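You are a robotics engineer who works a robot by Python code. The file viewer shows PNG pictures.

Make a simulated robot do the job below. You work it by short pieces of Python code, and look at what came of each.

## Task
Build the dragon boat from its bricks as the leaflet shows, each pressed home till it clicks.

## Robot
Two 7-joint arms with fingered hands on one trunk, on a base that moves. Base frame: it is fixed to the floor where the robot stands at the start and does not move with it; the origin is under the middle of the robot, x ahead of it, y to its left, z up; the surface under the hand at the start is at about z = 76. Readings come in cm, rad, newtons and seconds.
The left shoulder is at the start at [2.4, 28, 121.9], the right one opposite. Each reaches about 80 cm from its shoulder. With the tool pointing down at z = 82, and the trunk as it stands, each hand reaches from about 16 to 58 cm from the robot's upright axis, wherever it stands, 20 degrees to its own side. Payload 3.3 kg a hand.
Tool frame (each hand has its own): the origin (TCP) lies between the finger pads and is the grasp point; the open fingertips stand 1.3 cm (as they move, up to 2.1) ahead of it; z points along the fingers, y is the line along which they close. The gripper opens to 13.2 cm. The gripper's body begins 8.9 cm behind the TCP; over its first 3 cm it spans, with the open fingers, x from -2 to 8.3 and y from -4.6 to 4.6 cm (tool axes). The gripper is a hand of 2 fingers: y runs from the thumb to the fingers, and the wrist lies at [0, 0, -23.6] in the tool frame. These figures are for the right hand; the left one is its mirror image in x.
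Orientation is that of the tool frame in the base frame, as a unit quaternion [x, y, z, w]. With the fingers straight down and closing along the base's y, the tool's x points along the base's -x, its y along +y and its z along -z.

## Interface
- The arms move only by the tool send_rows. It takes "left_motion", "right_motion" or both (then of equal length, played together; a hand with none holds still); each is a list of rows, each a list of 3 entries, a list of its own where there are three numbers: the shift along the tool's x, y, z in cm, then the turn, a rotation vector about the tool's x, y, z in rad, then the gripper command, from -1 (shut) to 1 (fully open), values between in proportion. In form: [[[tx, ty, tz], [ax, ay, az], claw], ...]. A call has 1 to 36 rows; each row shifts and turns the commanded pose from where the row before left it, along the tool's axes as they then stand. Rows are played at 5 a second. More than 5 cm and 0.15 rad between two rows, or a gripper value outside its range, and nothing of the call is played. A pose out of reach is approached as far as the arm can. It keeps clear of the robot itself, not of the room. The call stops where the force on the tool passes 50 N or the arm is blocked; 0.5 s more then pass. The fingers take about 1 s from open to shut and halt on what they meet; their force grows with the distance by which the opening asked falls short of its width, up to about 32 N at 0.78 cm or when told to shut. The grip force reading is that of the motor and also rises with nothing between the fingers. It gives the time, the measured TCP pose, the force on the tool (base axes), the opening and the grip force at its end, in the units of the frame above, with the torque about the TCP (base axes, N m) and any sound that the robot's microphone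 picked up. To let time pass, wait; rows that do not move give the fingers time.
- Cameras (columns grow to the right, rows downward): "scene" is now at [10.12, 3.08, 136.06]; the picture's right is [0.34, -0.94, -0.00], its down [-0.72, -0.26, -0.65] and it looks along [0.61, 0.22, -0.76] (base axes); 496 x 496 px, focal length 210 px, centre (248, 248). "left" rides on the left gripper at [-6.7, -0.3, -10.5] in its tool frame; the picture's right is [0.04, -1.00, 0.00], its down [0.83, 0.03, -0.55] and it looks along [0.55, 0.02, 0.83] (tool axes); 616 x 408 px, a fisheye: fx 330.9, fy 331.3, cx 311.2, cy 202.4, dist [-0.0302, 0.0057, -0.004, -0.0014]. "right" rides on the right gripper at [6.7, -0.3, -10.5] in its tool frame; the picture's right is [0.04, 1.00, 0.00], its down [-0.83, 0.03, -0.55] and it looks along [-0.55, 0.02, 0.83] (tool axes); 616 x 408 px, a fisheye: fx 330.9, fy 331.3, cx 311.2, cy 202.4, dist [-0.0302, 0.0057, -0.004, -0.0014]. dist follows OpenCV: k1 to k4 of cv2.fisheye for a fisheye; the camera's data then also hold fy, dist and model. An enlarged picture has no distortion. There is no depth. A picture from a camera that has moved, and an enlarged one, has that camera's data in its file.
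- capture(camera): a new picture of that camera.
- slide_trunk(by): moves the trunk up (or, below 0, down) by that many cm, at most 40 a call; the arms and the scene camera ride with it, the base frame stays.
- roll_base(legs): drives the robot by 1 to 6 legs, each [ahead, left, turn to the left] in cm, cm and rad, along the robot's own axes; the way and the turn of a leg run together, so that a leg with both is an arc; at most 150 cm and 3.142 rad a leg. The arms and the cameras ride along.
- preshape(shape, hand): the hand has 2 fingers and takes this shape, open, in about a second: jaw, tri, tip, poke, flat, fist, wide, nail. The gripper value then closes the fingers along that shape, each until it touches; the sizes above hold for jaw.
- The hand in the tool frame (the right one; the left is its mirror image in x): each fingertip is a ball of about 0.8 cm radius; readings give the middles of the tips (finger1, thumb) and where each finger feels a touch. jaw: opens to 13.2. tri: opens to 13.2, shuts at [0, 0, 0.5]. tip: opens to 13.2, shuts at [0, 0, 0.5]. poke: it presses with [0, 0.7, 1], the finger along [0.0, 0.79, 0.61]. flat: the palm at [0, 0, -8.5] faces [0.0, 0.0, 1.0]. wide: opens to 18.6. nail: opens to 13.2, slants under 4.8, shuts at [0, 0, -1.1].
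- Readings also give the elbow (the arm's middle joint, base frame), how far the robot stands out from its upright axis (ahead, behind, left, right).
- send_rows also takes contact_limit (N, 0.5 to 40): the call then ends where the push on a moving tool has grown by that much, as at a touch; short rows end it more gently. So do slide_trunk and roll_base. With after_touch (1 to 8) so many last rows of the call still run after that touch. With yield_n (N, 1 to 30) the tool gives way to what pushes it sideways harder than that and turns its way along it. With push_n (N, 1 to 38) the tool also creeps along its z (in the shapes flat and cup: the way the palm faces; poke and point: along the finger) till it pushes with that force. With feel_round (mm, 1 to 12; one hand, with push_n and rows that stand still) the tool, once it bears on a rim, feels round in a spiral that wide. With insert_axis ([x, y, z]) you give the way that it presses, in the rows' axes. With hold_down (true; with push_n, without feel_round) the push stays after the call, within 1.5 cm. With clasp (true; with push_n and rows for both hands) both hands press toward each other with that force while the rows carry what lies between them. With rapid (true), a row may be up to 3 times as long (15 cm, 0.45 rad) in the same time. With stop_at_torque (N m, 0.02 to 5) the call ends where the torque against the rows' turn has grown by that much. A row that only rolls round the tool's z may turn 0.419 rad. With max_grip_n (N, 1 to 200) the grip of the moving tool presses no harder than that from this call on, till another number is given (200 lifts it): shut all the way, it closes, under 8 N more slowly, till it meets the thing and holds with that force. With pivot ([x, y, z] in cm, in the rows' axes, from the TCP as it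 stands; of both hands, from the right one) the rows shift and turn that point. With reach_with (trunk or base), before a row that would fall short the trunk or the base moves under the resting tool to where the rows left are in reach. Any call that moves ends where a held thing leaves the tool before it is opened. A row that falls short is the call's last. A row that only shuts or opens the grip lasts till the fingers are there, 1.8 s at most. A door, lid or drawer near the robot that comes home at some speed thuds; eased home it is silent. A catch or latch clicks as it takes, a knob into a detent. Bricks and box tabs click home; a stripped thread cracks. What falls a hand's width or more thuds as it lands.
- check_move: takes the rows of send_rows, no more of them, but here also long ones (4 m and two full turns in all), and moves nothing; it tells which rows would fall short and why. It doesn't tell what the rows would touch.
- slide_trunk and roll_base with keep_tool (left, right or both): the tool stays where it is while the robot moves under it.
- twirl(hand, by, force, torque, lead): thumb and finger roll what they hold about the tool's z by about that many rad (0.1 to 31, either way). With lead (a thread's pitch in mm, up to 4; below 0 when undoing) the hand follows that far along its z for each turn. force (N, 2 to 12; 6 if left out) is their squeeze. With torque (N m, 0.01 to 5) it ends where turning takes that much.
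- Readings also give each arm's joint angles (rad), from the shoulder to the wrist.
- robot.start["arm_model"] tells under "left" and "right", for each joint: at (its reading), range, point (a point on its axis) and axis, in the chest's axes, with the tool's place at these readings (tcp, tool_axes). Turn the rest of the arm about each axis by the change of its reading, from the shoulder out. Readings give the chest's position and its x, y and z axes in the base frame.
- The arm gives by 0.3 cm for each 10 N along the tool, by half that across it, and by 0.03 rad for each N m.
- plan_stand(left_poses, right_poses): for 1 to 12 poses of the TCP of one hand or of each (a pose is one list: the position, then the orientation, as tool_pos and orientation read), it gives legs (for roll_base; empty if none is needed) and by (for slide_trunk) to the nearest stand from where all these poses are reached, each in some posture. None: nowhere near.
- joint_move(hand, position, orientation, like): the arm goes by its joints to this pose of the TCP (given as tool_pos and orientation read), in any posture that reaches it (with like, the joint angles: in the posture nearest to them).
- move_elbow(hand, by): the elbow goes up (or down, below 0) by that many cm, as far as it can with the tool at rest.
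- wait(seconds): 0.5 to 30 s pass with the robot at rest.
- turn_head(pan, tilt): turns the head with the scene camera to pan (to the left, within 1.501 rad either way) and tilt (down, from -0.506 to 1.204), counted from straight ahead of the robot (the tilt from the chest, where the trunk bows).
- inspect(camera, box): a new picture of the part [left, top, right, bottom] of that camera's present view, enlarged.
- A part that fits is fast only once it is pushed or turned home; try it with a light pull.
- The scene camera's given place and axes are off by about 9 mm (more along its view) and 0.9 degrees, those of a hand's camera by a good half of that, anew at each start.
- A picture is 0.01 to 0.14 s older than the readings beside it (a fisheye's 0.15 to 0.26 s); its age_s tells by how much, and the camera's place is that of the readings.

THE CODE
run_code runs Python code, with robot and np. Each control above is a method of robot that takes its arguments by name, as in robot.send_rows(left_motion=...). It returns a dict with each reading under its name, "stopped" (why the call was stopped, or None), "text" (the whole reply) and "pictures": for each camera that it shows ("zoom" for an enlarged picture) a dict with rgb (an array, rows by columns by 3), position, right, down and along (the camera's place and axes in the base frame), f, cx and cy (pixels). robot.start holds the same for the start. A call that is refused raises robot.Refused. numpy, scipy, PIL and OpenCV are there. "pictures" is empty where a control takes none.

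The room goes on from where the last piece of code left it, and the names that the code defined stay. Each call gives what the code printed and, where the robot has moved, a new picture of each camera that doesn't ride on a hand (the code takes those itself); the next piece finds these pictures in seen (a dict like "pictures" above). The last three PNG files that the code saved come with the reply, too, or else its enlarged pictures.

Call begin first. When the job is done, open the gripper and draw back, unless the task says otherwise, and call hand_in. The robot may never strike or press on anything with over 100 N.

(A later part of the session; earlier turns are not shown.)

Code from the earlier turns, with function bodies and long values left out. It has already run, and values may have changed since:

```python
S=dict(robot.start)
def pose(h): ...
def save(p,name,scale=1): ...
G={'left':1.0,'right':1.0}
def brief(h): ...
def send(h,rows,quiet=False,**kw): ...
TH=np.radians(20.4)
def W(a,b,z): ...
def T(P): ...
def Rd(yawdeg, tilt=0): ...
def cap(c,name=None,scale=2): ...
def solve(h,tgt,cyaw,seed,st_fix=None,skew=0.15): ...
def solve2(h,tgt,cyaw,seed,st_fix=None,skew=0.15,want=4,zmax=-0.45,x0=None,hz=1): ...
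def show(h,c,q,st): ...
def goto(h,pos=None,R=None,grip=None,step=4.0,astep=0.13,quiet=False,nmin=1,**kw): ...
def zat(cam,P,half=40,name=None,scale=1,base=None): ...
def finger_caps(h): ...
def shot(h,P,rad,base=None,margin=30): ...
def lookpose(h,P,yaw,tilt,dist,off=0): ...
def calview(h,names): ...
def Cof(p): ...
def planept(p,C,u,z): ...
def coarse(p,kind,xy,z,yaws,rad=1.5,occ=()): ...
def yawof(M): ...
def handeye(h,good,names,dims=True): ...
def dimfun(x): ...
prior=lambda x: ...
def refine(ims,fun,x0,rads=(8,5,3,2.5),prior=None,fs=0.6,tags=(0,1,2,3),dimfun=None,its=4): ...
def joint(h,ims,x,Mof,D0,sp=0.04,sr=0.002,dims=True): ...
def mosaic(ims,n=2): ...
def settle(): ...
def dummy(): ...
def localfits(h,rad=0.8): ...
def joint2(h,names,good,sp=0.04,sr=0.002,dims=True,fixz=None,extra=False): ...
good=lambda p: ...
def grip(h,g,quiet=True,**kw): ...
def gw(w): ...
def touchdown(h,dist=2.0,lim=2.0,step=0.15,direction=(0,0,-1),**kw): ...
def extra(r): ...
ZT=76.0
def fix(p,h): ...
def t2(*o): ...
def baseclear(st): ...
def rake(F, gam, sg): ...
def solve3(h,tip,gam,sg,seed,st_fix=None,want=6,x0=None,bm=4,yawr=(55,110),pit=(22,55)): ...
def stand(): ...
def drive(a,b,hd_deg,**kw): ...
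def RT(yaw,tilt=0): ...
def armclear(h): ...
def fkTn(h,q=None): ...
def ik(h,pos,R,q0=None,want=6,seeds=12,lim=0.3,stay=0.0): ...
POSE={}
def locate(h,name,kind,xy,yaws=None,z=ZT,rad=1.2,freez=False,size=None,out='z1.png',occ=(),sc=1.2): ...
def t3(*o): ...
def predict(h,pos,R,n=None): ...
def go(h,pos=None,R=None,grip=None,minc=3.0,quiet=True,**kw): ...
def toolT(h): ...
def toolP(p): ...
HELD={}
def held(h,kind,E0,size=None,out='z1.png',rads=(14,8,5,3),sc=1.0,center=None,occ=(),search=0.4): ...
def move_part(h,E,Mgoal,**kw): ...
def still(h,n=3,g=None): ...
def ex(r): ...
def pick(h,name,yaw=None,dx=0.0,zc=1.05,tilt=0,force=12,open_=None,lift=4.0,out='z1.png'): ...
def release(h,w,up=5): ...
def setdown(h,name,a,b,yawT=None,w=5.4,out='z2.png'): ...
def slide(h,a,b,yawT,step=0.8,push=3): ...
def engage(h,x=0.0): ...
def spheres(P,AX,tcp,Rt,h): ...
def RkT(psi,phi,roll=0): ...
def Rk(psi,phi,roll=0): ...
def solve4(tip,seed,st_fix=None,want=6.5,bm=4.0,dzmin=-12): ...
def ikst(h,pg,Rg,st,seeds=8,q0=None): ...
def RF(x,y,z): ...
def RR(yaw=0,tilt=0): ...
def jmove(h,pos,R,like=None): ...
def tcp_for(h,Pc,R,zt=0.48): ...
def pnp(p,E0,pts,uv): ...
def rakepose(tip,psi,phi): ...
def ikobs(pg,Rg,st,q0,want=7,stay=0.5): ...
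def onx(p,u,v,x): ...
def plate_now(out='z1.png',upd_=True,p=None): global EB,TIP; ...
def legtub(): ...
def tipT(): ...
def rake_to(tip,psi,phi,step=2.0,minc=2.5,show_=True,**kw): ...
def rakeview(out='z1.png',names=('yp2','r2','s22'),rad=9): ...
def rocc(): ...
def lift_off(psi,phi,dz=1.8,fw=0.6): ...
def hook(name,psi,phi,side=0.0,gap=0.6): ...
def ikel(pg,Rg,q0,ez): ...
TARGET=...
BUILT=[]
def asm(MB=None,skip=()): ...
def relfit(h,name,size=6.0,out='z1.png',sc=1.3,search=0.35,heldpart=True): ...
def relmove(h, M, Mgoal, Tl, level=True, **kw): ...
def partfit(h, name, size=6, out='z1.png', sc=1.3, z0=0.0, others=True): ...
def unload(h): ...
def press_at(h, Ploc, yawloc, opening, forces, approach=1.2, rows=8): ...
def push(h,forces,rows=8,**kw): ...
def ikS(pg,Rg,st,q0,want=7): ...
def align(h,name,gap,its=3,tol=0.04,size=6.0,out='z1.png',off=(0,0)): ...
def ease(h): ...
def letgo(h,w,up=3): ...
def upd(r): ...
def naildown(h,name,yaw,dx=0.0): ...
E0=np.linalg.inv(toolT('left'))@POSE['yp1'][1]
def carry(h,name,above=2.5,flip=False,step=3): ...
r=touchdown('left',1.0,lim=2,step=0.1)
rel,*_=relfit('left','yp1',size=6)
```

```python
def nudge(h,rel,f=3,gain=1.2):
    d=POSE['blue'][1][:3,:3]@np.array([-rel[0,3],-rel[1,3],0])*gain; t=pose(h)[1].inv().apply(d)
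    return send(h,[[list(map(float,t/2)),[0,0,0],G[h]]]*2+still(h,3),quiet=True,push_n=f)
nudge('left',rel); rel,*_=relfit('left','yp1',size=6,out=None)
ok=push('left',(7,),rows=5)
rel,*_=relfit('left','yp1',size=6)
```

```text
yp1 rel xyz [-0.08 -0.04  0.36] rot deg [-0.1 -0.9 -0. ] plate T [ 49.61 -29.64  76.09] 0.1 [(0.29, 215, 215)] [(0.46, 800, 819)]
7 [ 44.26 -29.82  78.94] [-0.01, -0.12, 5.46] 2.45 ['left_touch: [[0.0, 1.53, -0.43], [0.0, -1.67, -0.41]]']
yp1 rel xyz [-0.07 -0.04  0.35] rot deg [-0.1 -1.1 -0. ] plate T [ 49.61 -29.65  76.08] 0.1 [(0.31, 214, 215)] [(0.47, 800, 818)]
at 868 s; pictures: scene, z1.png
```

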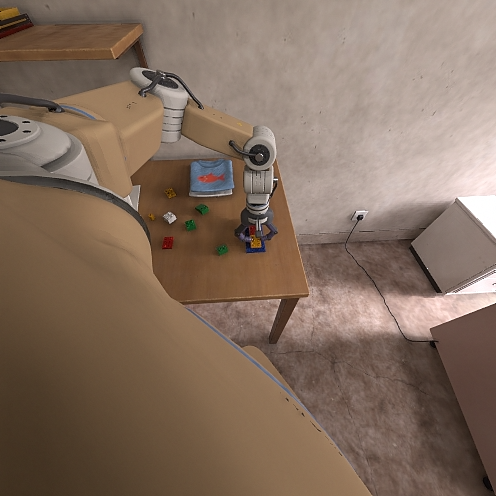

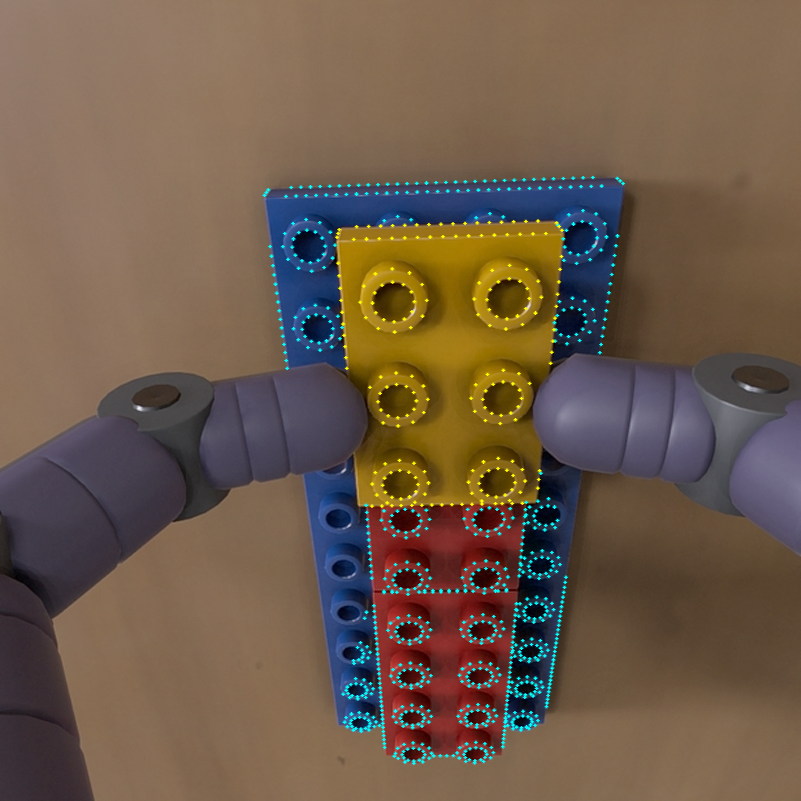

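```python
ease('left'); print(S['left_mean force'])
for i in range(3):
    nudge('left',rel,f=1.5,gain=1.0); rel,*_=relfit('left','yp1',size=6,out=None); print(T(pose('left')[0]),S['left_mean force'])
    if np.hypot(*rel[:2,3])<0.035: break
dummy()
```

```text
[0.28, -0.43, 2.11]
yp1 rel xyz [ 0.01 -0.    0.32] rot deg [ 0.3 -1.1  0.1] plate T [ 49.56 -29.61  76.05] -0.2 [(0.3, 217, 218)] [(0.48, 822, 846)]
[ 44.3  -29.67  78.92] [-0.29, -0.26, 1.11]
at 871 s; pictures: scene, z0.png
```

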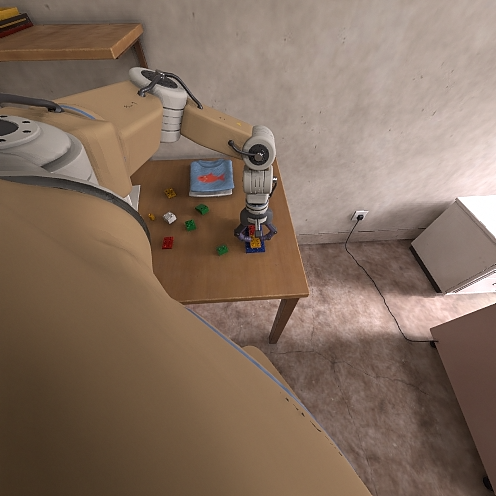

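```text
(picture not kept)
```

```python
ok=push('left',(7,11),rows=6)
rel,*_=relfit('left','yp1',size=6); print(ok)
```

```text
7 [ 44.29 -29.68  78.87] [0.12, 0.42, 4.89] 2.48 ['left_touch: [[0.06, 1.55, -0.38], [-0.09, -1.69, -0.38]]']
11 [ 44.25 -29.75  78.68] [-0.36, 0.57, 8.47] 2.61 ['left_touch: [[0.06, 1.53, -0.6], [-0.04, -1.64, -0.64]]']
yp1 rel xyz [ 0.04 -0.    0.07] rot deg [ 0.2 -7.2  0. ] plate T [ 49.49 -29.5   75.97] 0.0 [(0.23, 224, 226)] [(0.5, 833, 855)]
False
at 873 s; pictures: scene, z1.png
```

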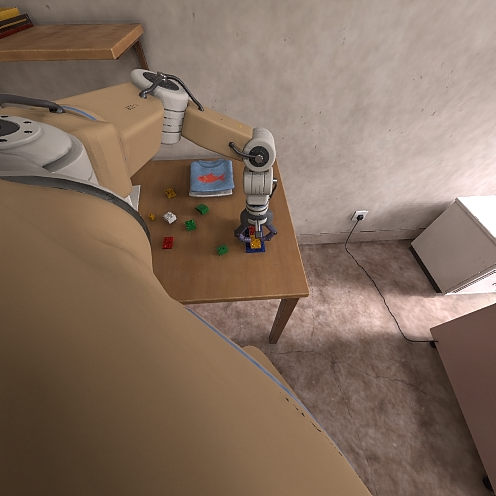

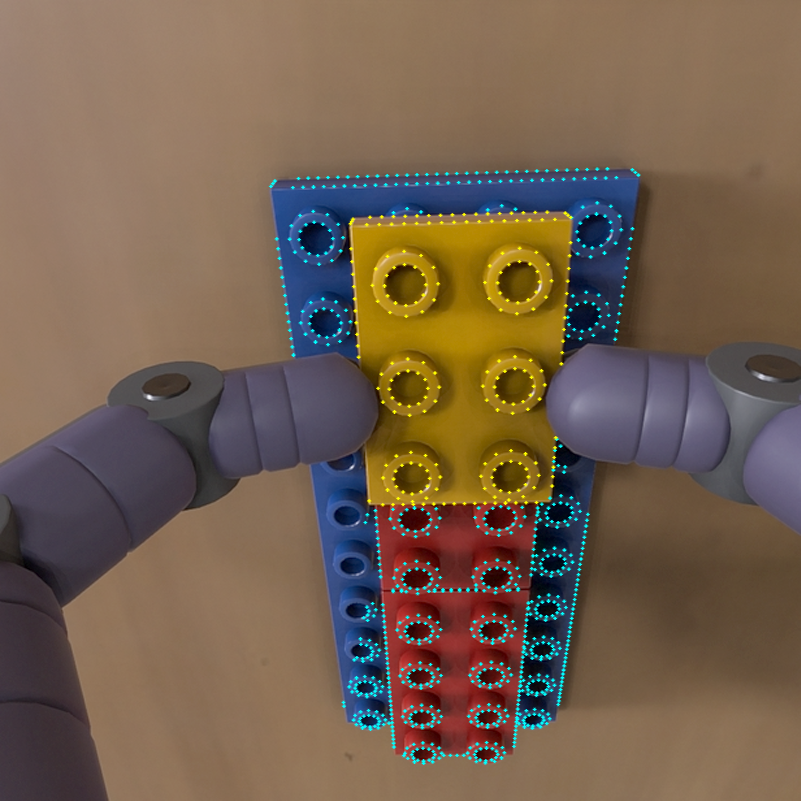

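```python
def press_flat(h,x,ztop,forces,y=0.0,yawloc=180,rows=7):
    MB=POSE['blue'][1]; R=Rd(np.degrees(yawof(MB))+yawloc,0); Pc=ap(MB,[x,y,ztop+0.42+0.9])
    G[h]=-1
    go(h,tcp_for(h,Pc+[0,0,max(1.8,pose(h)[0][2]-0.48-Pc[2])],R),R,step=2,max_grip_n=6); grip(h,-1); settle()
    go(h,tcp_for(h,Pc+[0,0,1.0],R),R,step=1); settle()
    for i in range(2):
        p=shot(h,ap(MB,[x,y,ztop]),6,margin=5); Tl=toolP(p); d=see_plate(p)
        ft=np.mean(S[h+'_fingertips'],0); mid=ap(Tl,[0,ft[1],0.48]); goal=ap(POSE['blue'][1],[x,y,ztop+0.42+0.9+0.7]); e=goal-mid
        if np.hypot(*e[:2])<0.07 and i>0: break
        send(h,[[list(map(float,Tl[:3,:3].T@e/2)),[0,0,0],-1]]*2,quiet=True); settle()
    r=touchdown(h,1.3,lim=3,step=0.12); print('touch',(pose(h)[0][2]-0.48-Pc[2]).round(2),ex(r)[:1])
    return push(h,forces,rows)
def see_plate(p,extra_parts=()):
    # refit the whole build (rigid) in picture p
    C=Cof(p); Tl=toolP(p); MB=POSE['blue'][1]
    p['caps']=[(ap(Tl@np.linalg.inv(p['tool']),c),r) for c,r in p['caps']]
    occ=[(TARGET[n][0],MB@TARGET[n][1]@Tp(0,0,0.2,0)) for n in LOOSE]
    X,Tn,*_=visible(p,C,asm(MB),occ,p['caps']); c=X.mean(0); dep=(c-C[:3,3])@C[:3,2]; k=max(1,len(X)//250)
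    sh,s=shift_search(p,C,X[::k],Tn[::k],int(0.35*p['f']/dep),2,2.0); d=planept(p,C,pin(p,C,c)[0]+sh,c[2])-c; MB0=Tp(d[0],d[1],0,0)@MB
    x,st=refine([p],lambda x,p:(C,asm(MB0@T6(x)),occ),np.zeros(6),rads=(8,5,3),prior=lambda x:x*np.array([1,1,20,1500,1500,5]))
    M=MB0@T6(x); POSE['blue']=('blue',Tp(*M[:2,3],ZT,yawof(M))); print('plate',T(M[:3,3]).round(2),round(np.degrees(yawof(M)-TH),1),st); return M
def toshape(h,sh,w):
    upd(robot.preshape(shape=sh,hand=h)); G[h]=1; grip(h,gw(w) if w>0 else -1); settle()
LOOSE=['yp1']
letgo('left',4.2,up=4)
toshape('left','jaw',0)
ok=press_flat('left',-4.7,3.2,(10,16,22)); print(ok)
```

```text
plate [ 49.7  -29.68  75.95] -0.2 [(0.35, 339, 395)]
plate [ 49.6  -29.61  76.07] -0.2 [(0.37, 346, 380)]
touch 0.26 ["stopped in row 5 (left hand): the force on the tool changed by as much as was asked; the commanded pose now lies on the row's line, as far along as the tool got"]
   >> heard: click
10 [ 45.01 -29.95  81.04] [1.03, 1.43, 7.24] 0.0 ['heard: click']
True
at 896 s; pictures: scene, 1375_zoom.png, 1379_zoom.png
```

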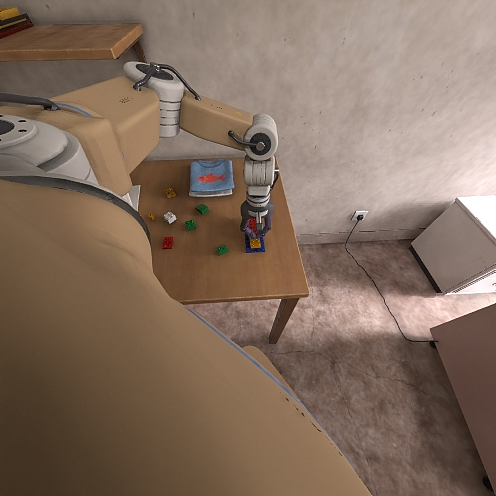

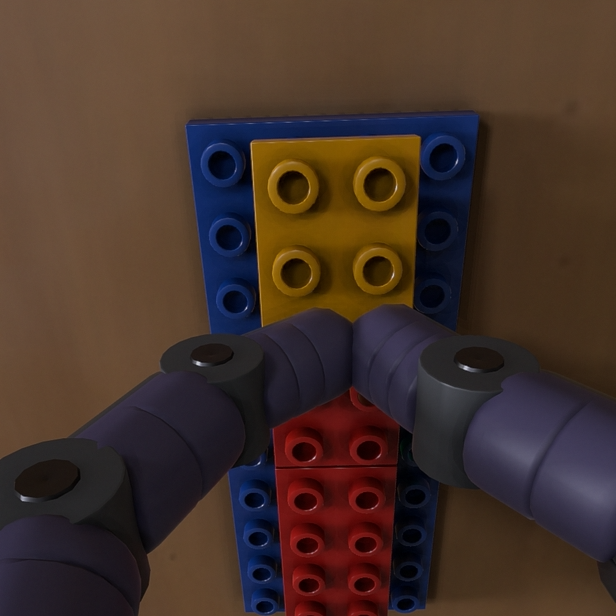

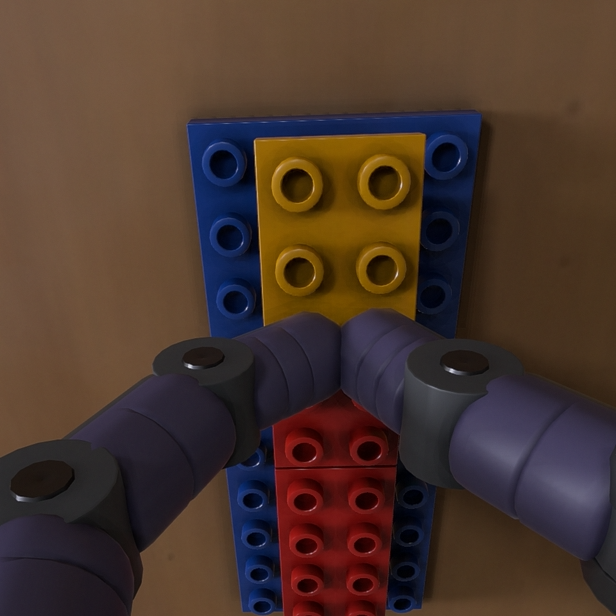

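```python
def finish(name,size=7,out=None):
    ease('left'); go('left',pose('left')[0]+[0,0,1.5],step=0.6); go('left',pose('left')[0]+[0,0,1.5],step=1.5); grip('left',gw(7)); settle(); settle()
    if name in LOOSE: LOOSE.remove(name)
    x=partfit('left',name,z0=0.0,size=size,out=out)
    if name not in BUILT: BUILT.append(name)
push('left',(13,),rows=4)
finish('yp1')
go('left',W(52,-16,86),RT(210,0))
drive(0.5,-16.8,-60); legtub()
go('left',W(69,0,82.5),RT(210,0),grip=gw(5.5),step=2.5); settle(); print(S['left_joint angles'],armclear('left'))
locate('left','yp2','p23',POSE['yp2'][1][:2,3],[yawof(POSE['yp2'][1])],rad=0.8,size=9,sc=1.3);
```

```text
13 [ 45.01 -29.97  81.01] [0.95, 2.61, 11.94] 0.0 []
yp1 placed: xyz [ 0.   -0.01 -0.02] rot [0.3 0.1 0.1] plate T [ 49.72 -29.56  76.07] -0.1 [(0.37, 1353, 1381)]
stand [  0.48 -16.69] -59.7 dz -0.0 None []
leg [32.6 12.5] [34.5 15.8] tub [-12.9  41.7] model 6.4 {'shelf': (9.9, 5)}
Traceback (most recent call last):
  File "code140", line 11, in <module>
    go('left',W(69,0,82.5),RT(210,0),grip=gw(5.5),step=2.5); settle(); print(S['left_joint angles'],armclear('left'))
    ~~^^^^^^^^^^^^^^^^^^^^^^^^^^^^^^^^^^^^^^^^^^^^^^^^^^^^^
  File "code50", line 13, in go
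    if bad: raise RuntimeError('too near: %s'%bad)
            ^^^^^^^^^^^^^^^^^^^^^^^^^^^^^^^^^^^^^^
RuntimeError: too near: {'shelf': (2.5, 12)}
at 907 s; pictures: scene, 1397_zoom.png
```

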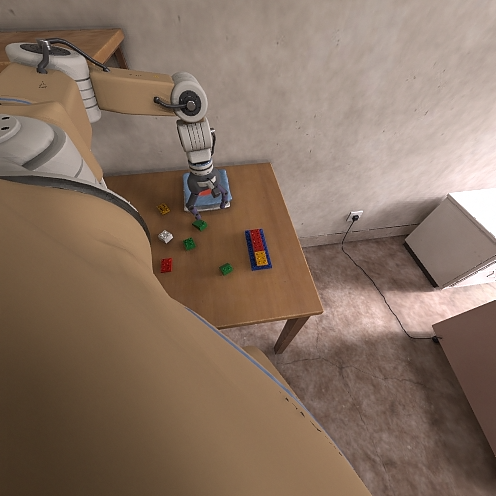

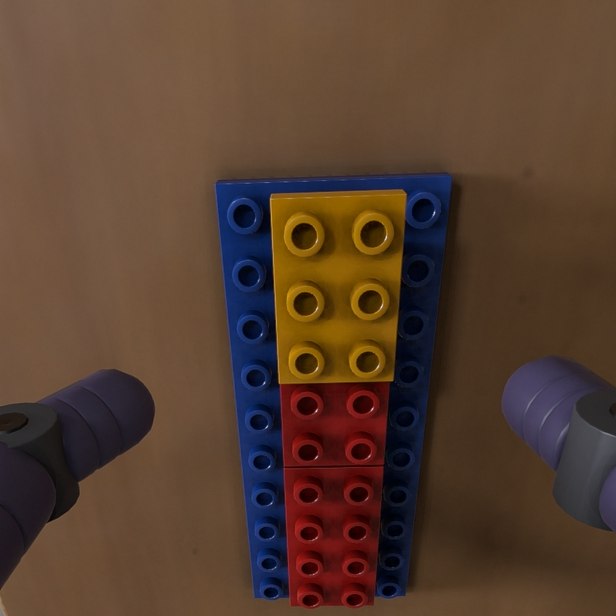

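```python
import inspect as _i
print(TARGET)
print({k:(np.round(T(v[:3,3]),2) if isinstance(v,np.ndarray) and v.shape==(4,4) else v) for k,v in POSE.items()})
```

```text
{'r1': ('b24', array([[ 1.  ,  0.  ,  0.  , -3.2 ],
       [ 0.  ,  1.  ,  0.  ,  0.  ],
       [ 0.  ,  0.  ,  1.  ,  0.64],
       [ 0.  ,  0.  ,  0.  ,  1.  ]])), 'r2': ('b24', array([[1.  , 0.  , 0.  , 3.2 ],
       [0.  , 1.  , 0.  , 0.  ],
       [0.  , 0.  , 1.  , 0.64],
       [0.  , 0.  , 0.  , 1.  ]])), 'yp2': ('p23', array([[1.  , 0.  , 0.  , 5.6 ],
       [0.  , 1.  , 0.  , 0.  ],
       [0.  , 0.  , 1.  , 2.56],
       [0.  , 0.  , 0.  , 1.  ]])), 'yp1': ('p23', array([[ 1.  ,  0.  ,  0.  , -5.6 ],
       [ 0.  ,  1.  ,  0.  ,  0.  ],
       [ 0.  ,  0.  ,  1.  ,  2.56],
       [ 0.  ,  0.  ,  0.  ,  1.  ]])), 'wh': ('b22', array([[1.  , 0.  , 0.  , 0.  ],
       [0.  , 1.  , 0.  , 0.  ],
       [0.  , 0.  , 1.  , 2.56],
       [0.  , 0.  , 0.  , 1.  ]])), 's22': ('s22', array([[ 1. ,  0. ,  0. , -6.4],
       [ 0. ,  1. ,  0. ,  0. ],
       [ 0. ,  0. ,  1. ,  3.2],
       [ 0. ,  0. ,  0. ,  1. ]])), 'g22': ('b22', array([[1. , 0. , 0. , 4.8],
       [0. , 1. , 0. , 0. ],
       [0. , 0. , 1. , 3.2],
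       [0. , 0. , 0. , 1. ]])), 'or': ('rnd', array([[ 1.  ,  0.  ,  0.  , -7.2 ],
       [ 0.  ,  1.  ,  0.  , -0.8 ],
       [ 0.  ,  0.  ,  1.  ,  5.12],
       [ 0.  ,  0.  ,  0.  ,  1.  ]])), 'rp': ('p23', array([[1.  , 0.  , 0.  , 5.6 ],
       [0.  , 1.  , 0.  , 0.  ],
       [0.  , 0.  , 1.  , 5.12],
       [0.  , 0.  , 0.  , 1.  ]])), 's23': ('s23', array([[1.  , 0.  , 0.  , 5.6 ],
       [0.  , 1.  , 0.  , 0.  ],
       [0.  , 0.  , 1.  , 5.76],
       [0.  , 0.  , 0.  , 1.  ]])), 'yr1': ('rnd', array([[1.  , 0.  , 0.  , 4.  ],
       [0.  , 1.  , 0.  , 0.8 ],
       [0.  , 0.  , 1.  , 7.68],
       [0.  , 0.  , 0.  , 1.  ]])), 'yr2': ('rnd', array([[ 1.  ,  0.  ,  0.  ,  4.  ],
       [ 0.  ,  1.  ,  0.  , -0.8 ],
       [ 0.  ,  0.  ,  1.  ,  7.68],
       [ 0.  ,  0.  ,  0.  ,  1.  ]]))}
{'blue': ('blue', array([[  0.94,  -0.35,   0.  ,  56.91],
       [  0.35,   0.94,   0.  , -10.38],
       [  0.  ,   0.  ,   1.  ,  76.  ],
       [  0.  ,   0.  ,   0.  ,   1.  ]])), 'wh': ('b22', array([[ 0.37, -0.93,  0.  , 54.86],
       [ 0.93,  0.37,  0.  , 21.11],
       [ 0.  ,  0.  ,  1.  , 75.86],
       [ 0.  ,  0.  ,  0.  ,  1.  ]])), 'rp': ('p23', array([[ 0.93, -0.37,  0.  , 44.64],
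       [ 0.37,  0.93,  0.  , 16.38],
       [ 0.  ,  0.  ,  1.  , 75.78],
       [ 0.  ,  0.  ,  0.  ,  1.  ]])), 'yp2': ('p23', array([[ 0.64, -0.77,  0.  , 67.84],
       [ 0.77,  0.64,  0.  , 28.03],
       [ 0.  ,  0.  ,  1.  , 75.96],
       [ 0.  ,  0.  ,  0.  ,  1.  ]])), 'r2': ('b24', array([[-0.71, -0.7 ,  0.  , 57.25],
       [ 0.7 , -0.71,  0.  ,  1.01],
       [ 0.  ,  0.  ,  1.  , 76.04],
       [ 0.  ,  0.  ,  0.  ,  1.  ]])), 's23': ('s23', array([[ 0.48, -0.88,  0.  , 62.66],
       [ 0.88,  0.48,  0.  , 11.67],
       [ 0.  ,  0.  ,  1.  , 76.  ],
       [ 0.  ,  0.  ,  0.  ,  1.  ]])), 's22': ('s22', array([[ 0.7 , -0.71,  0.  , 47.03],
       [ 0.71,  0.7 ,  0.  , -2.23],
       [ 0.  ,  0.  ,  1.  , 76.  ],
       [ 0.  ,  0.  ,  0.  ,  1.  ]])), 'yr1': ('rnd', array([[ 1.  ,  0.  ,  0.  , 43.58],
       [-0.  ,  1.  , -0.  , 26.08],
       [-0.  ,  0.  ,  1.  , 76.01],
       [ 0.  ,  0.  ,  0.  ,  1.  ]])), 'g22': ('b22', array([[ 0.76, -0.65,  0.  , 53.65],
       [ 0.65,  0.76,  0.  , 11.94],
       [ 0.  ,  0.  ,  1.  , 76.  ],
       [ 0.  ,  0.  ,  0.  ,  1.  ]])), 'r1': ('b24', array([[ 0.3 , -0.95,  0.  , 55.19],
       [ 0.95,  0.3 ,  0.  ,  0.4 ],
       [ 0.  ,  0.  ,  1.  , 75.97],
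       [ 0.  ,  0.  ,  0.  ,  1.  ]])), 'yp1': ('p23', array([[ 0.78, -0.63,  0.  , 41.93],
       [ 0.63,  0.78,  0.  ,  6.18],
       [ 0.  ,  0.  ,  1.  , 75.99],
       [ 0.  ,  0.  ,  0.  ,  1.  ]]))}
at 907 s; pictures: none, as the robot has not moved
```

```python
save(cap('scene'),'a.png',2); save(cap('left'),'b.png',2)
print(T(pose('left')[0]), S['left_joints'] if 'left_joints' in S else S.keys())
```

```text
[ 59.8  -15.91  85.96] dict_keys(['stopped', 'text', 'time_s', 'left_tool_pos', 'left_orientation', 'left_ft_force', 'left_wrist_torque', 'left_width', 'left_grip_force', 'left_shape', 'left_fingertips', 'left_joint angles', 'left_elbow', 'right_tool_pos', 'right_orientation', 'right_ft_force', 'right_wrist_torque', 'right_width', 'right_grip_force', 'right_shape', 'right_fingertips', 'right_joint angles', 'right_elbow', 'trunk travel left (down, up)', 'robot x, y, heading', 'stands out', 'chest position', 'chest axes', 'head pan, tilt', 'pictures', 'arm_model', "right joints allow a turn about the tool's z of", "left joints allow a turn about the tool's z of", 'left hand out of reach, approached as far as the arm can', 'left_mean force', 'right_mean force', 'right hand out of reach, approached as far as the arm can', 'stopped in row 11 (right hand)', 'right_touch', 'stopped in row 10 (left hand)', 'stopped in row 9 (right hand)', 'stopped in row 7 (right hand)', 'stopped in row 4 (right hand)', 'stopped in row 8 (right hand)', 'left_touch', 'cut short', 'stopped in row 7 (left hand)', 'stopped in row 8 (left hand)', 'stopped in row 9 (left hand)', 'heard', 'stopped in row 5 (left hand)', 'stopped in row 3 (left hand)', 'stopped in row 12 (left hand)'])
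at 907 s; pictures: a.png, b.png
```

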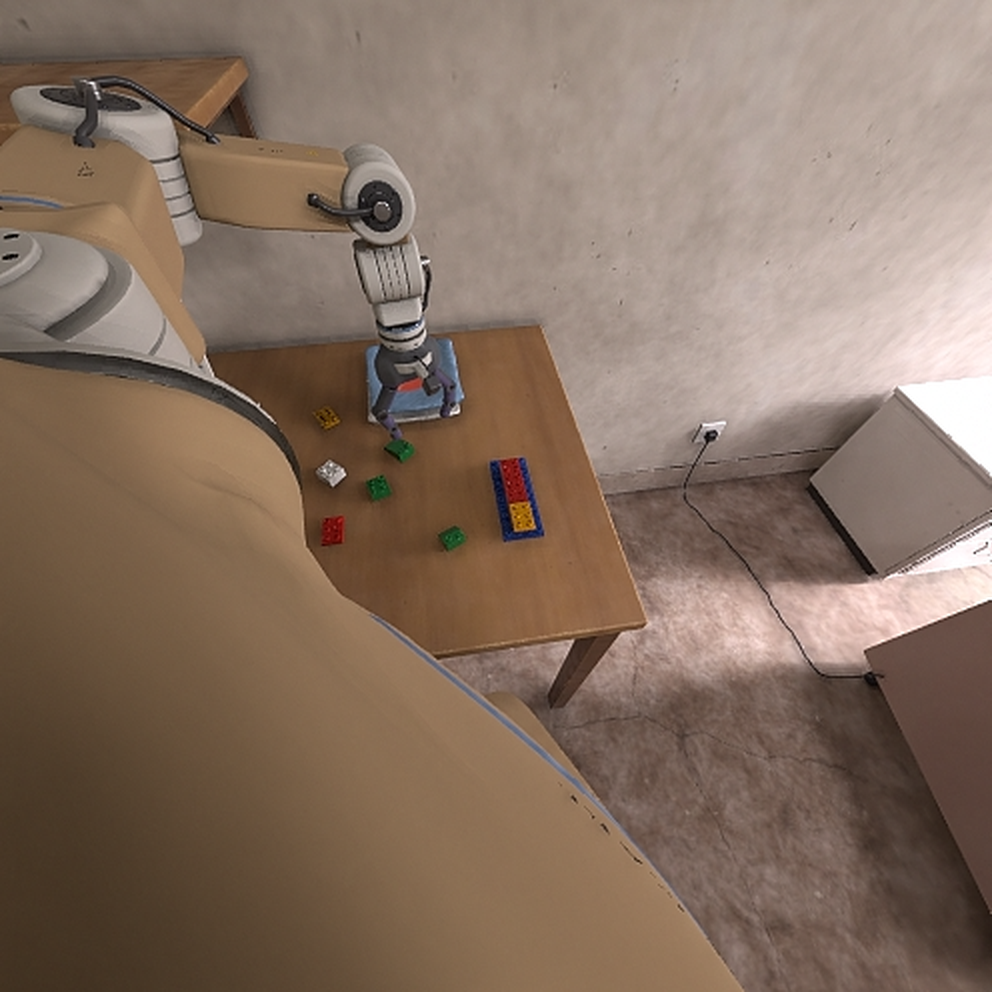

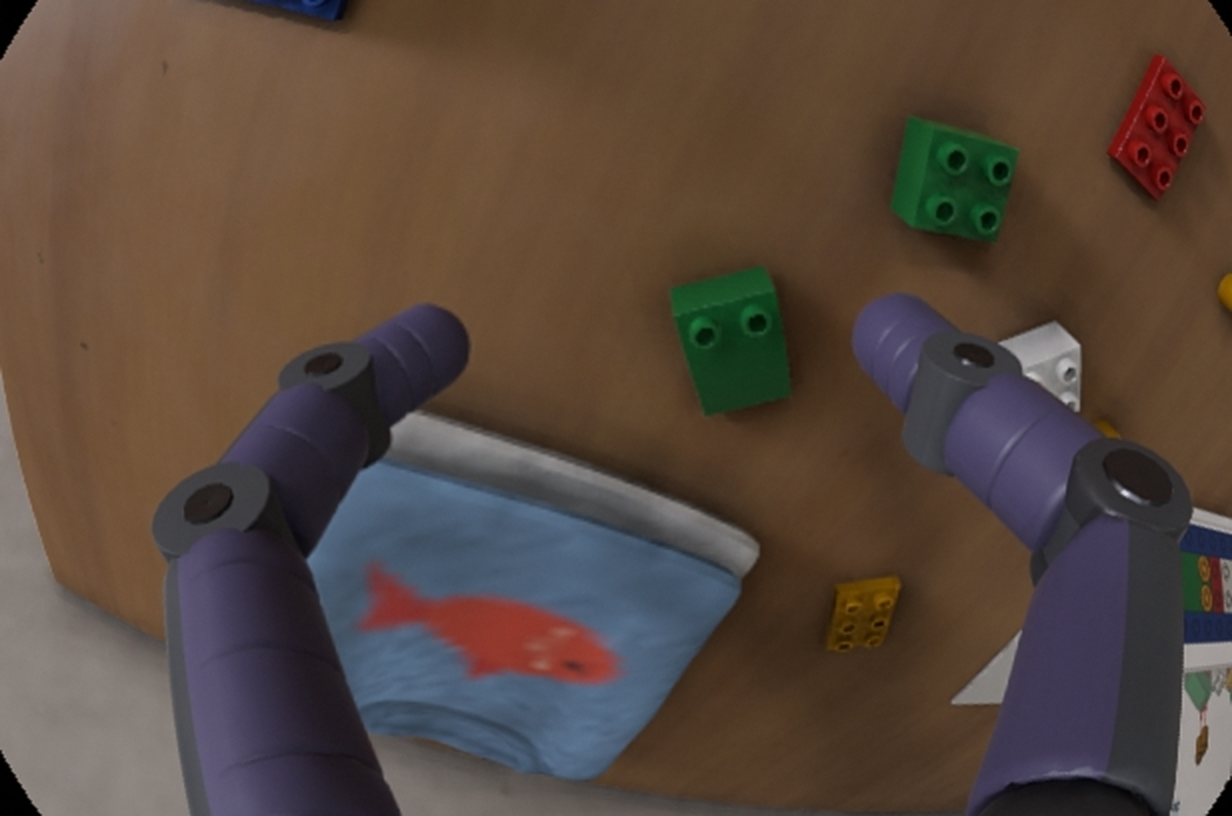

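```python
for P,y in [((65,-6,82),205),((68,-1,80.5),208),((73.4,2.6,80),210),((73.4,2.6,77.4),210),((67,1,77.4),185)]:
    print(P,predict('left',W(*P),RT(y,0))[0])
print(S['left_joint angles'],S['left_fingertips'],S['left_width'])
```

```text
(65, -6, 82) {'shelf': (6.6, 12), 'brk2': (9.6, 12), 'table': (9.6, 21), 'shirt': (7.4, 22)}
(68, -1, 80.5) {'shelf': (4.8, 12), 'shirt': (4.9, 22), 'brk2': (6.3, 12), 'table': (8.1, 21)}
(73.4, 2.6, 80) {'shelf': (3.9, 11), 'shirt': (5.4, 22), 'brk2': (3.9, 12), 'table': (7.6, 21), 'leaf': (7.6, 18)}
(73.4, 2.6, 77.4) {'shelf': (5.3, 10), 'shirt': (3.2, 22), 'brk2': (6.2, 12), 'table': (5.0, 21), 'leaf': (7.7, 15), 'foot': (9.8, 21)}
(67, 1, 77.4) {'shelf': (6.9, 12), 'shirt': (3.4, 22), 'table': (5.0, 21), 'brk2': (8.6, 12), 'leaf': (8.3, 18)}
[1.567, 1.415, -1.772, 1.768, -1.351, -0.051, 1.838] [[0.03, 4.31, 0.5], [0.0, -4.31, 0.47]] 6.96
at 907 s; pictures: none, as the robot has not moved
```

```python
go('left',W(65,-6,82),RT(205,0),grip=gw(5.4),step=2); settle()
go('left',W(68,-1,80.5),RT(208,0),step=1.5); settle()
print(armclear('left'))
go('left',W(71.5,1.5,80),RT(210,0),step=1.2); settle()
print(armclear('left'))
locate('left','yp2','p23',POSE['yp2'][1][:2,3],yaws=yawof(POSE['yp2'][1])+np.radians(np.arange(-15,16,5)))
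save(cap('left'),'b.png',2)
```

```text
{'shelf': (4.6, 12), 'brk2': (6.1, 12), 'table': (8.2, 21), 'shirt': (5.0, 22)}
near {'shelf': (4.0, 11), 'brk2': (4.2, 12)}
{'leaf': (8.1, 18), 'shelf': (4.0, 11), 'brk2': (4.2, 12), 'table': (7.8, 21), 'shirt': (5.2, 22)}
yp2 score 2.09 T [73.37  2.66 76.07] yawT 29.8 [(0.33, 243, 243)]
at 914 s; pictures: scene, z1.png, b.png
```

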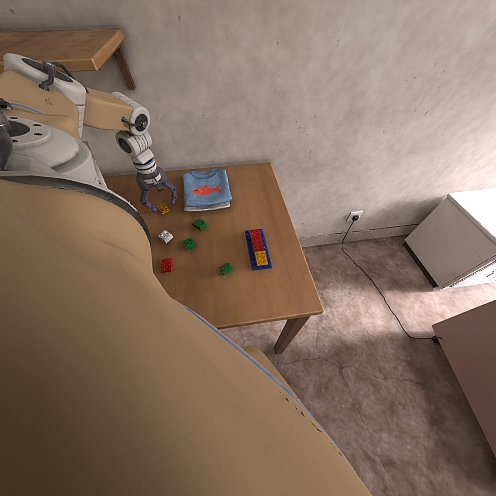

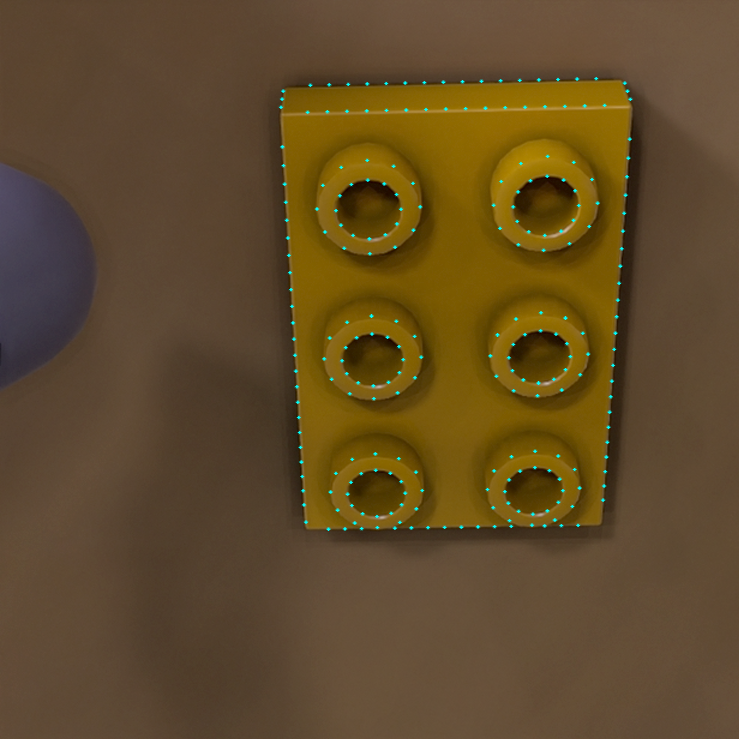

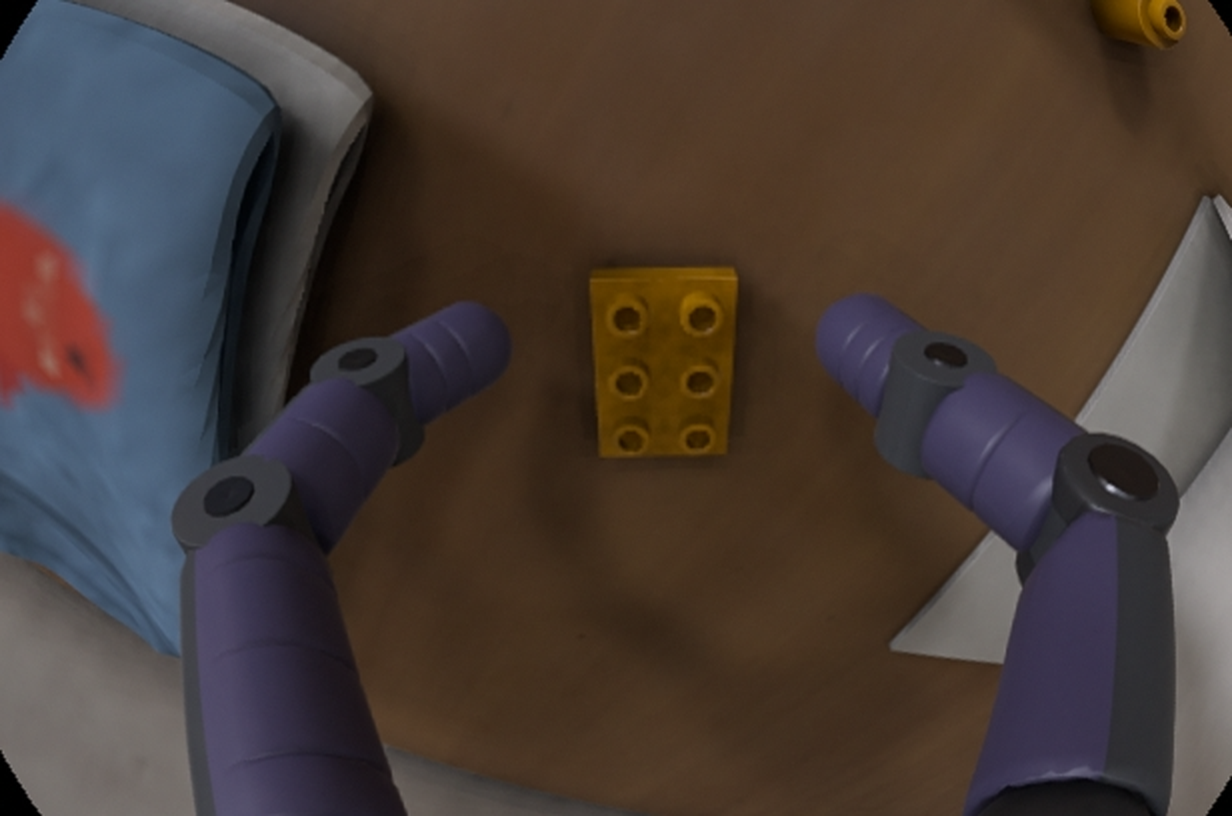

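```python
M=POSE['yp2'][1]; R=Rd(np.degrees(yawof(M))+180,0); Pc=ap(M,[-0.3,0,0]); Pc[2]=ZT+0.9
go('left',tcp_for('left',Pc+[0,0,2.2],R),R,grip=gw(4.5),step=1,minc=2.5); settle()
go('left',tcp_for('left',Pc+[0,0,0.3],R),R,step=0.5,contact_limit=3,minc=2.5); settle()
go('left',tcp_for('left',Pc,R),R,step=0.15,contact_limit=3,minc=2.5); settle()
r=grip('left',-1,max_grip_n=3); settle(); print(S['left_width'],S['left_grip_force'],S['left_mean force'],T(pose('left')[0]))
save(cap('left'),'a.png',1.5)
```

```text
near {'shirt': (3.7, 22)}
2.62 3.2 [0.16, -0.29, 1.91] [73.16  2.39 77.49]
at 920 s; pictures: scene, a.png
```

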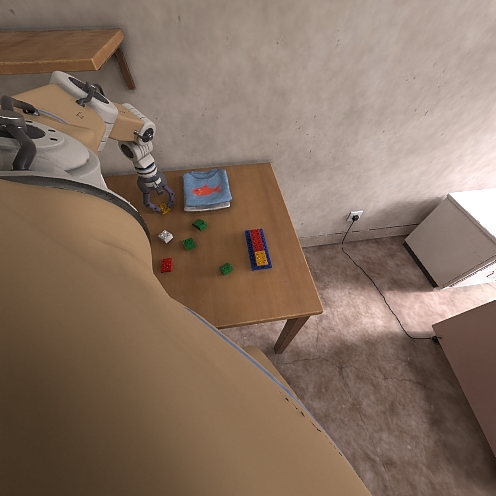

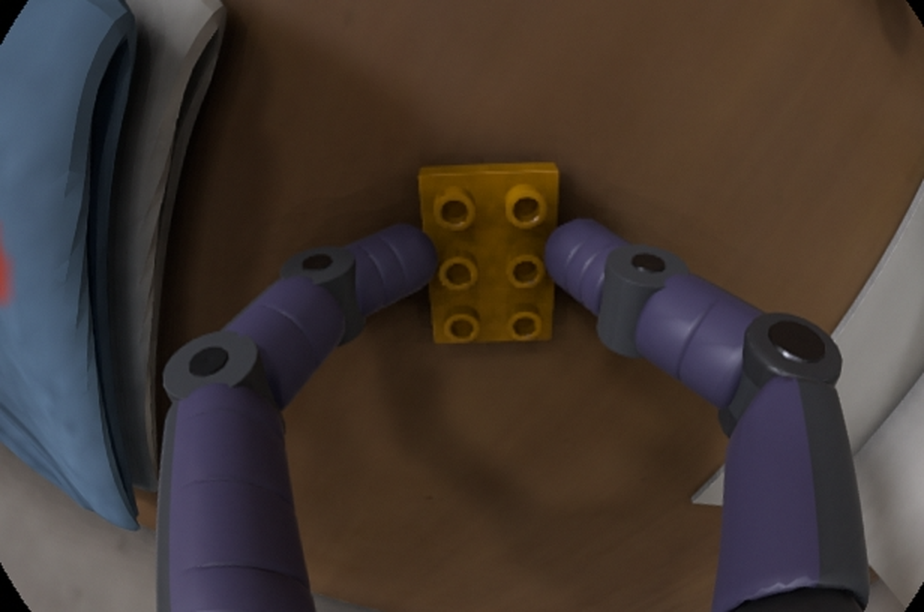

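```python
z=pose('left')[0][2]
go('left',W(70,1.8,z-0.05),RT(198,0),step=0.6,minc=2.5); settle()
print(S['left_width'],S['left_mean force'])
go('left',W(66.3,1.0,z-0.05),RT(185,0),step=0.6,minc=2.5); settle()
print(S['left_width'],S['left_mean force'])
save(cap('left'),'a.png',1.5)
```

```text
near {'shirt': (3.1, 22)}
2.62 [1.04, 0.5, 2.66]
2.59 [1.39, 0.27, 3.43]
at 924 s; pictures: scene, a.png
```

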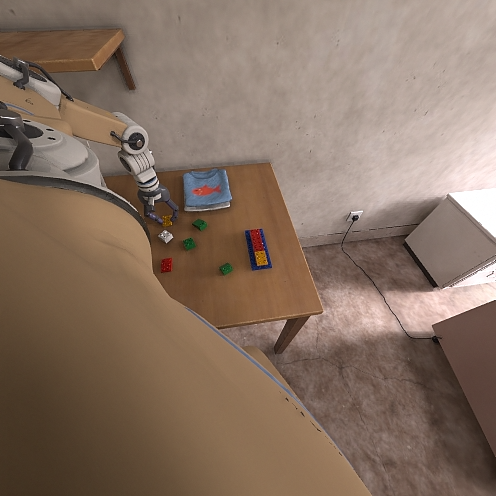

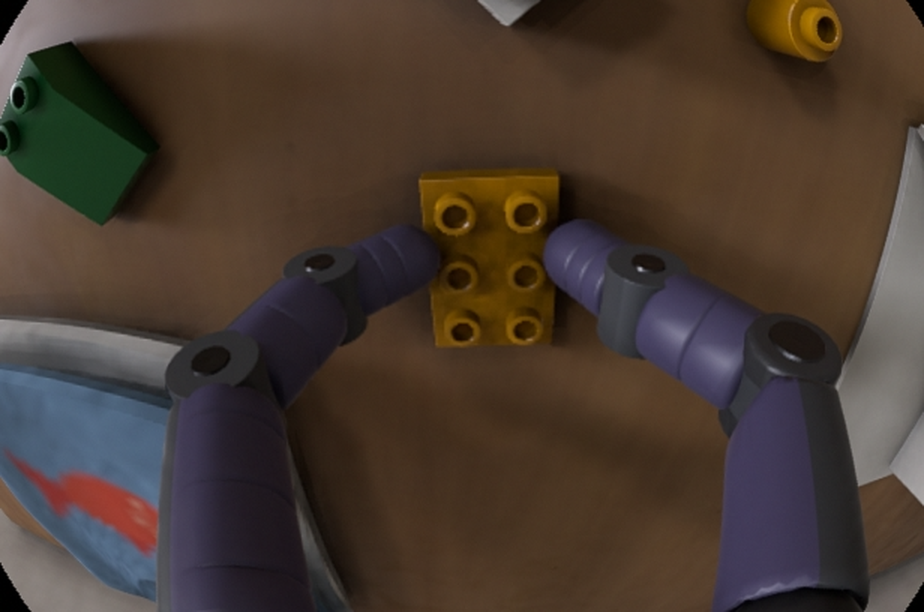

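```python
grip('left',gw(5.0)); settle()
go('left',W(65.5,0.8,81.3),RT(185,0),step=1); settle()
M,p=locate('left','yp2','p23',W(66.8,1.1,76)[:2],yaws=TH+np.radians(np.arange(-15,26,5)))
toshape('left','nail',4.3)
print(S['left_width'],S['left_fingertips'],armclear('left'))
save(cap('left'),'a.png',1.5)
```

```text
near {'shelf': (3.8, 12)}
yp2 score 2.34 T [66.88  1.06 75.94] yawT 5.6 [(0.44, 245, 245)]
4.22 [[-0.02, 2.9, -1.05], [0.0, -3.01, -1.1]] {'leaf': (8.3, 21), 'shelf': (3.8, 12), 'brk2': (6.8, 12), 'table': (9.2, 21), 'shirt': (7.6, 22)}
at 932 s; pictures: scene, z1.png, a.png
```

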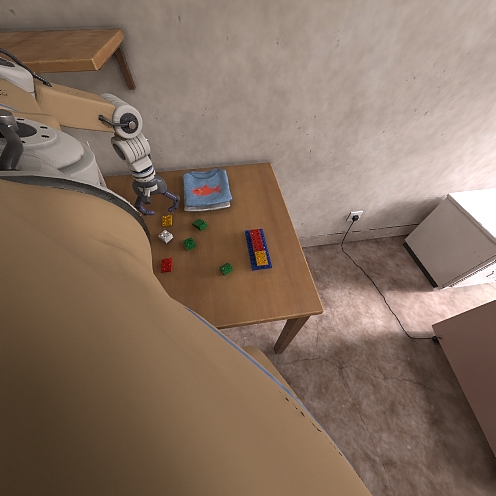

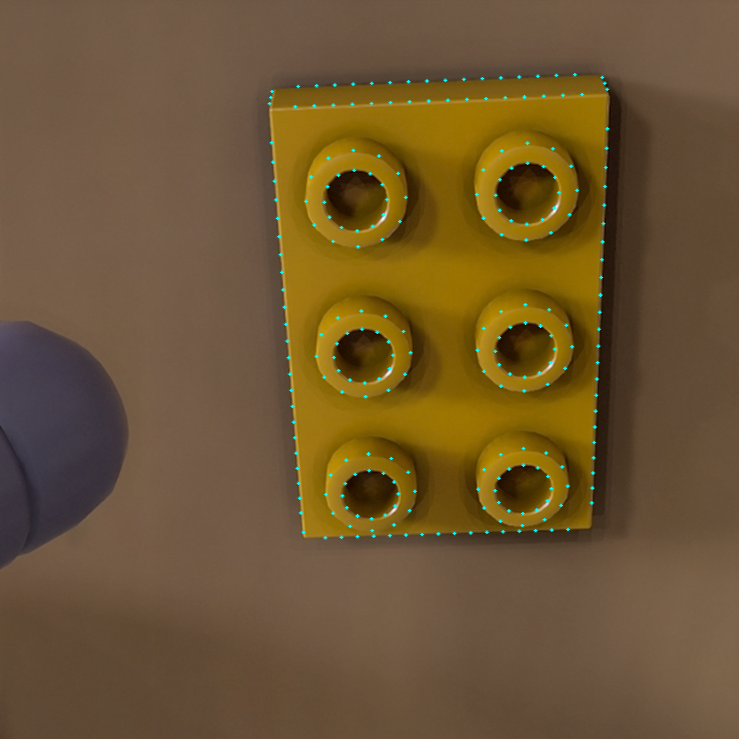

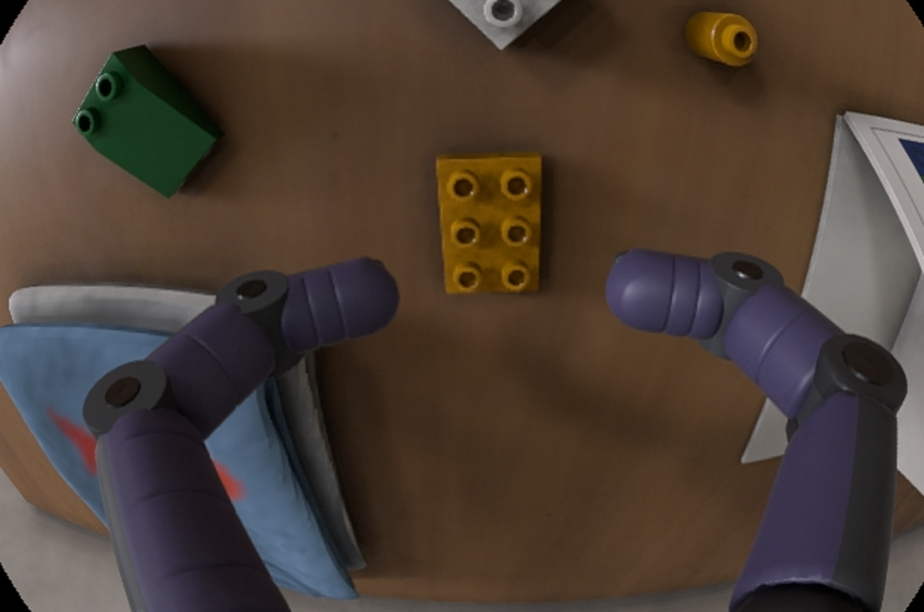

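```python
M=POSE['yp2'][1]; yaw=np.degrees(yawof(M))+180
def naildown(h,name,yaw,dx=0.0,minc=1.5):
    kind,M=POSE[name]; R=Rd(yaw,0); Pc=ap(M,[dx,0,0]); Pc[2]=77.3
    go(h,Pc+R.apply([0,0.06,0])+[0,0,0.8],R,step=1.5,minc=minc); settle(); go(h,Pc+R.apply([0,0.06,0])-[0,0,0.6],R,step=0.5,contact_limit=3,minc=minc); settle()
    r=touchdown(h,1.4,lim=2,step=0.1); settle(); print(T(pose(h)[0]),S[h+'_mean force'],ex(r))
naildown('left','yp2',yaw,dx=-0.6)
save(cap('left'),'a.png',1.5)
```

```text
[66.43  0.85 75.71] [-0.64, 0.17, 1.42] ['left_touch: [[0.03, 2.49, -0.28], -]', "stopped in row 13 (left hand): the force on the tool changed by as much as was asked; the commanded pose now lies on the row's line, as far along as the tool got"]
at 938 s; pictures: scene, a.png
```

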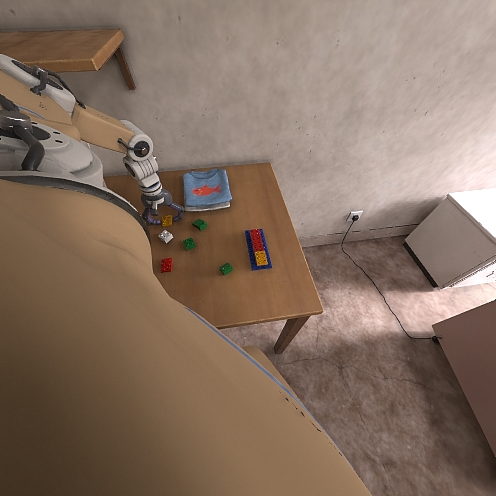

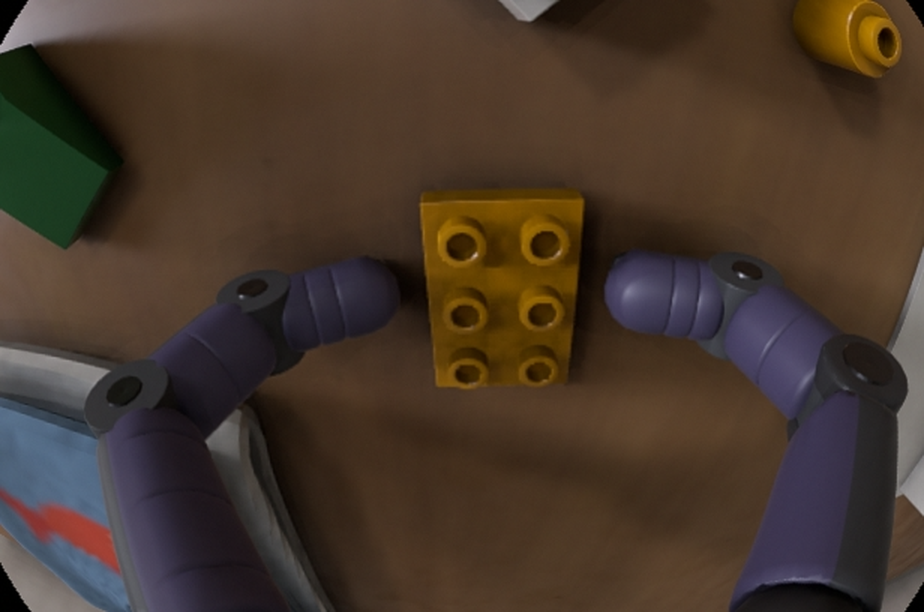

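```python
def naillift(h,name,kind='p23',up=3.2):
    r=send(h,still(h,4),quiet=True,push_n=3); print(T(pose(h)[0]),S[h+'_mean force'])
    G[h]=-1
    r=send(h,[[[0,0,0],[0,0,0],-1]]*6,quiet=True,push_n=3,max_grip_n=5); print(T(pose(h)[0]),S[h+'_width'],S[h+'_grip_force'],ex(r))
    E0=np.linalg.inv(toolT(h))@POSE[name][1]
    r=send(h,[[[0,0,-0.4],[0,0,0],-1]]*int(up/0.4),quiet=True); settle(); print(T(pose(h)[0]),S[h+'_width'],S[h+'_grip_force'],ex(r))
    return E0
E0=naillift('left','yp2')
E,M,p=held('left','p23',E0,size=4)
save(cap('left'),'a.png',1.5)
```

```text
[66.43  0.82 75.66] [-0.66, 0.26, 2.24]
[66.47  0.84 75.46] 2.82 4.6 ['left_touch: [[-0.02, 1.4, -0.97], [0.0, -1.74, -1.06]]']
[66.62  0.85 78.76] 2.64 4.9 ['left_touch: [[0.03, 1.48, -0.39], [-0.02, -1.7, -0.55]]']
held p23 in tool [ 0.31 -0.06 -0.04] tilt(world x,y) [ 0.7 -1.5] yawT 5.5 T [66.8   1.01 78.74] [(0.38, 212, 214)]
at 944 s; pictures: scene, z1.png, a.png
```

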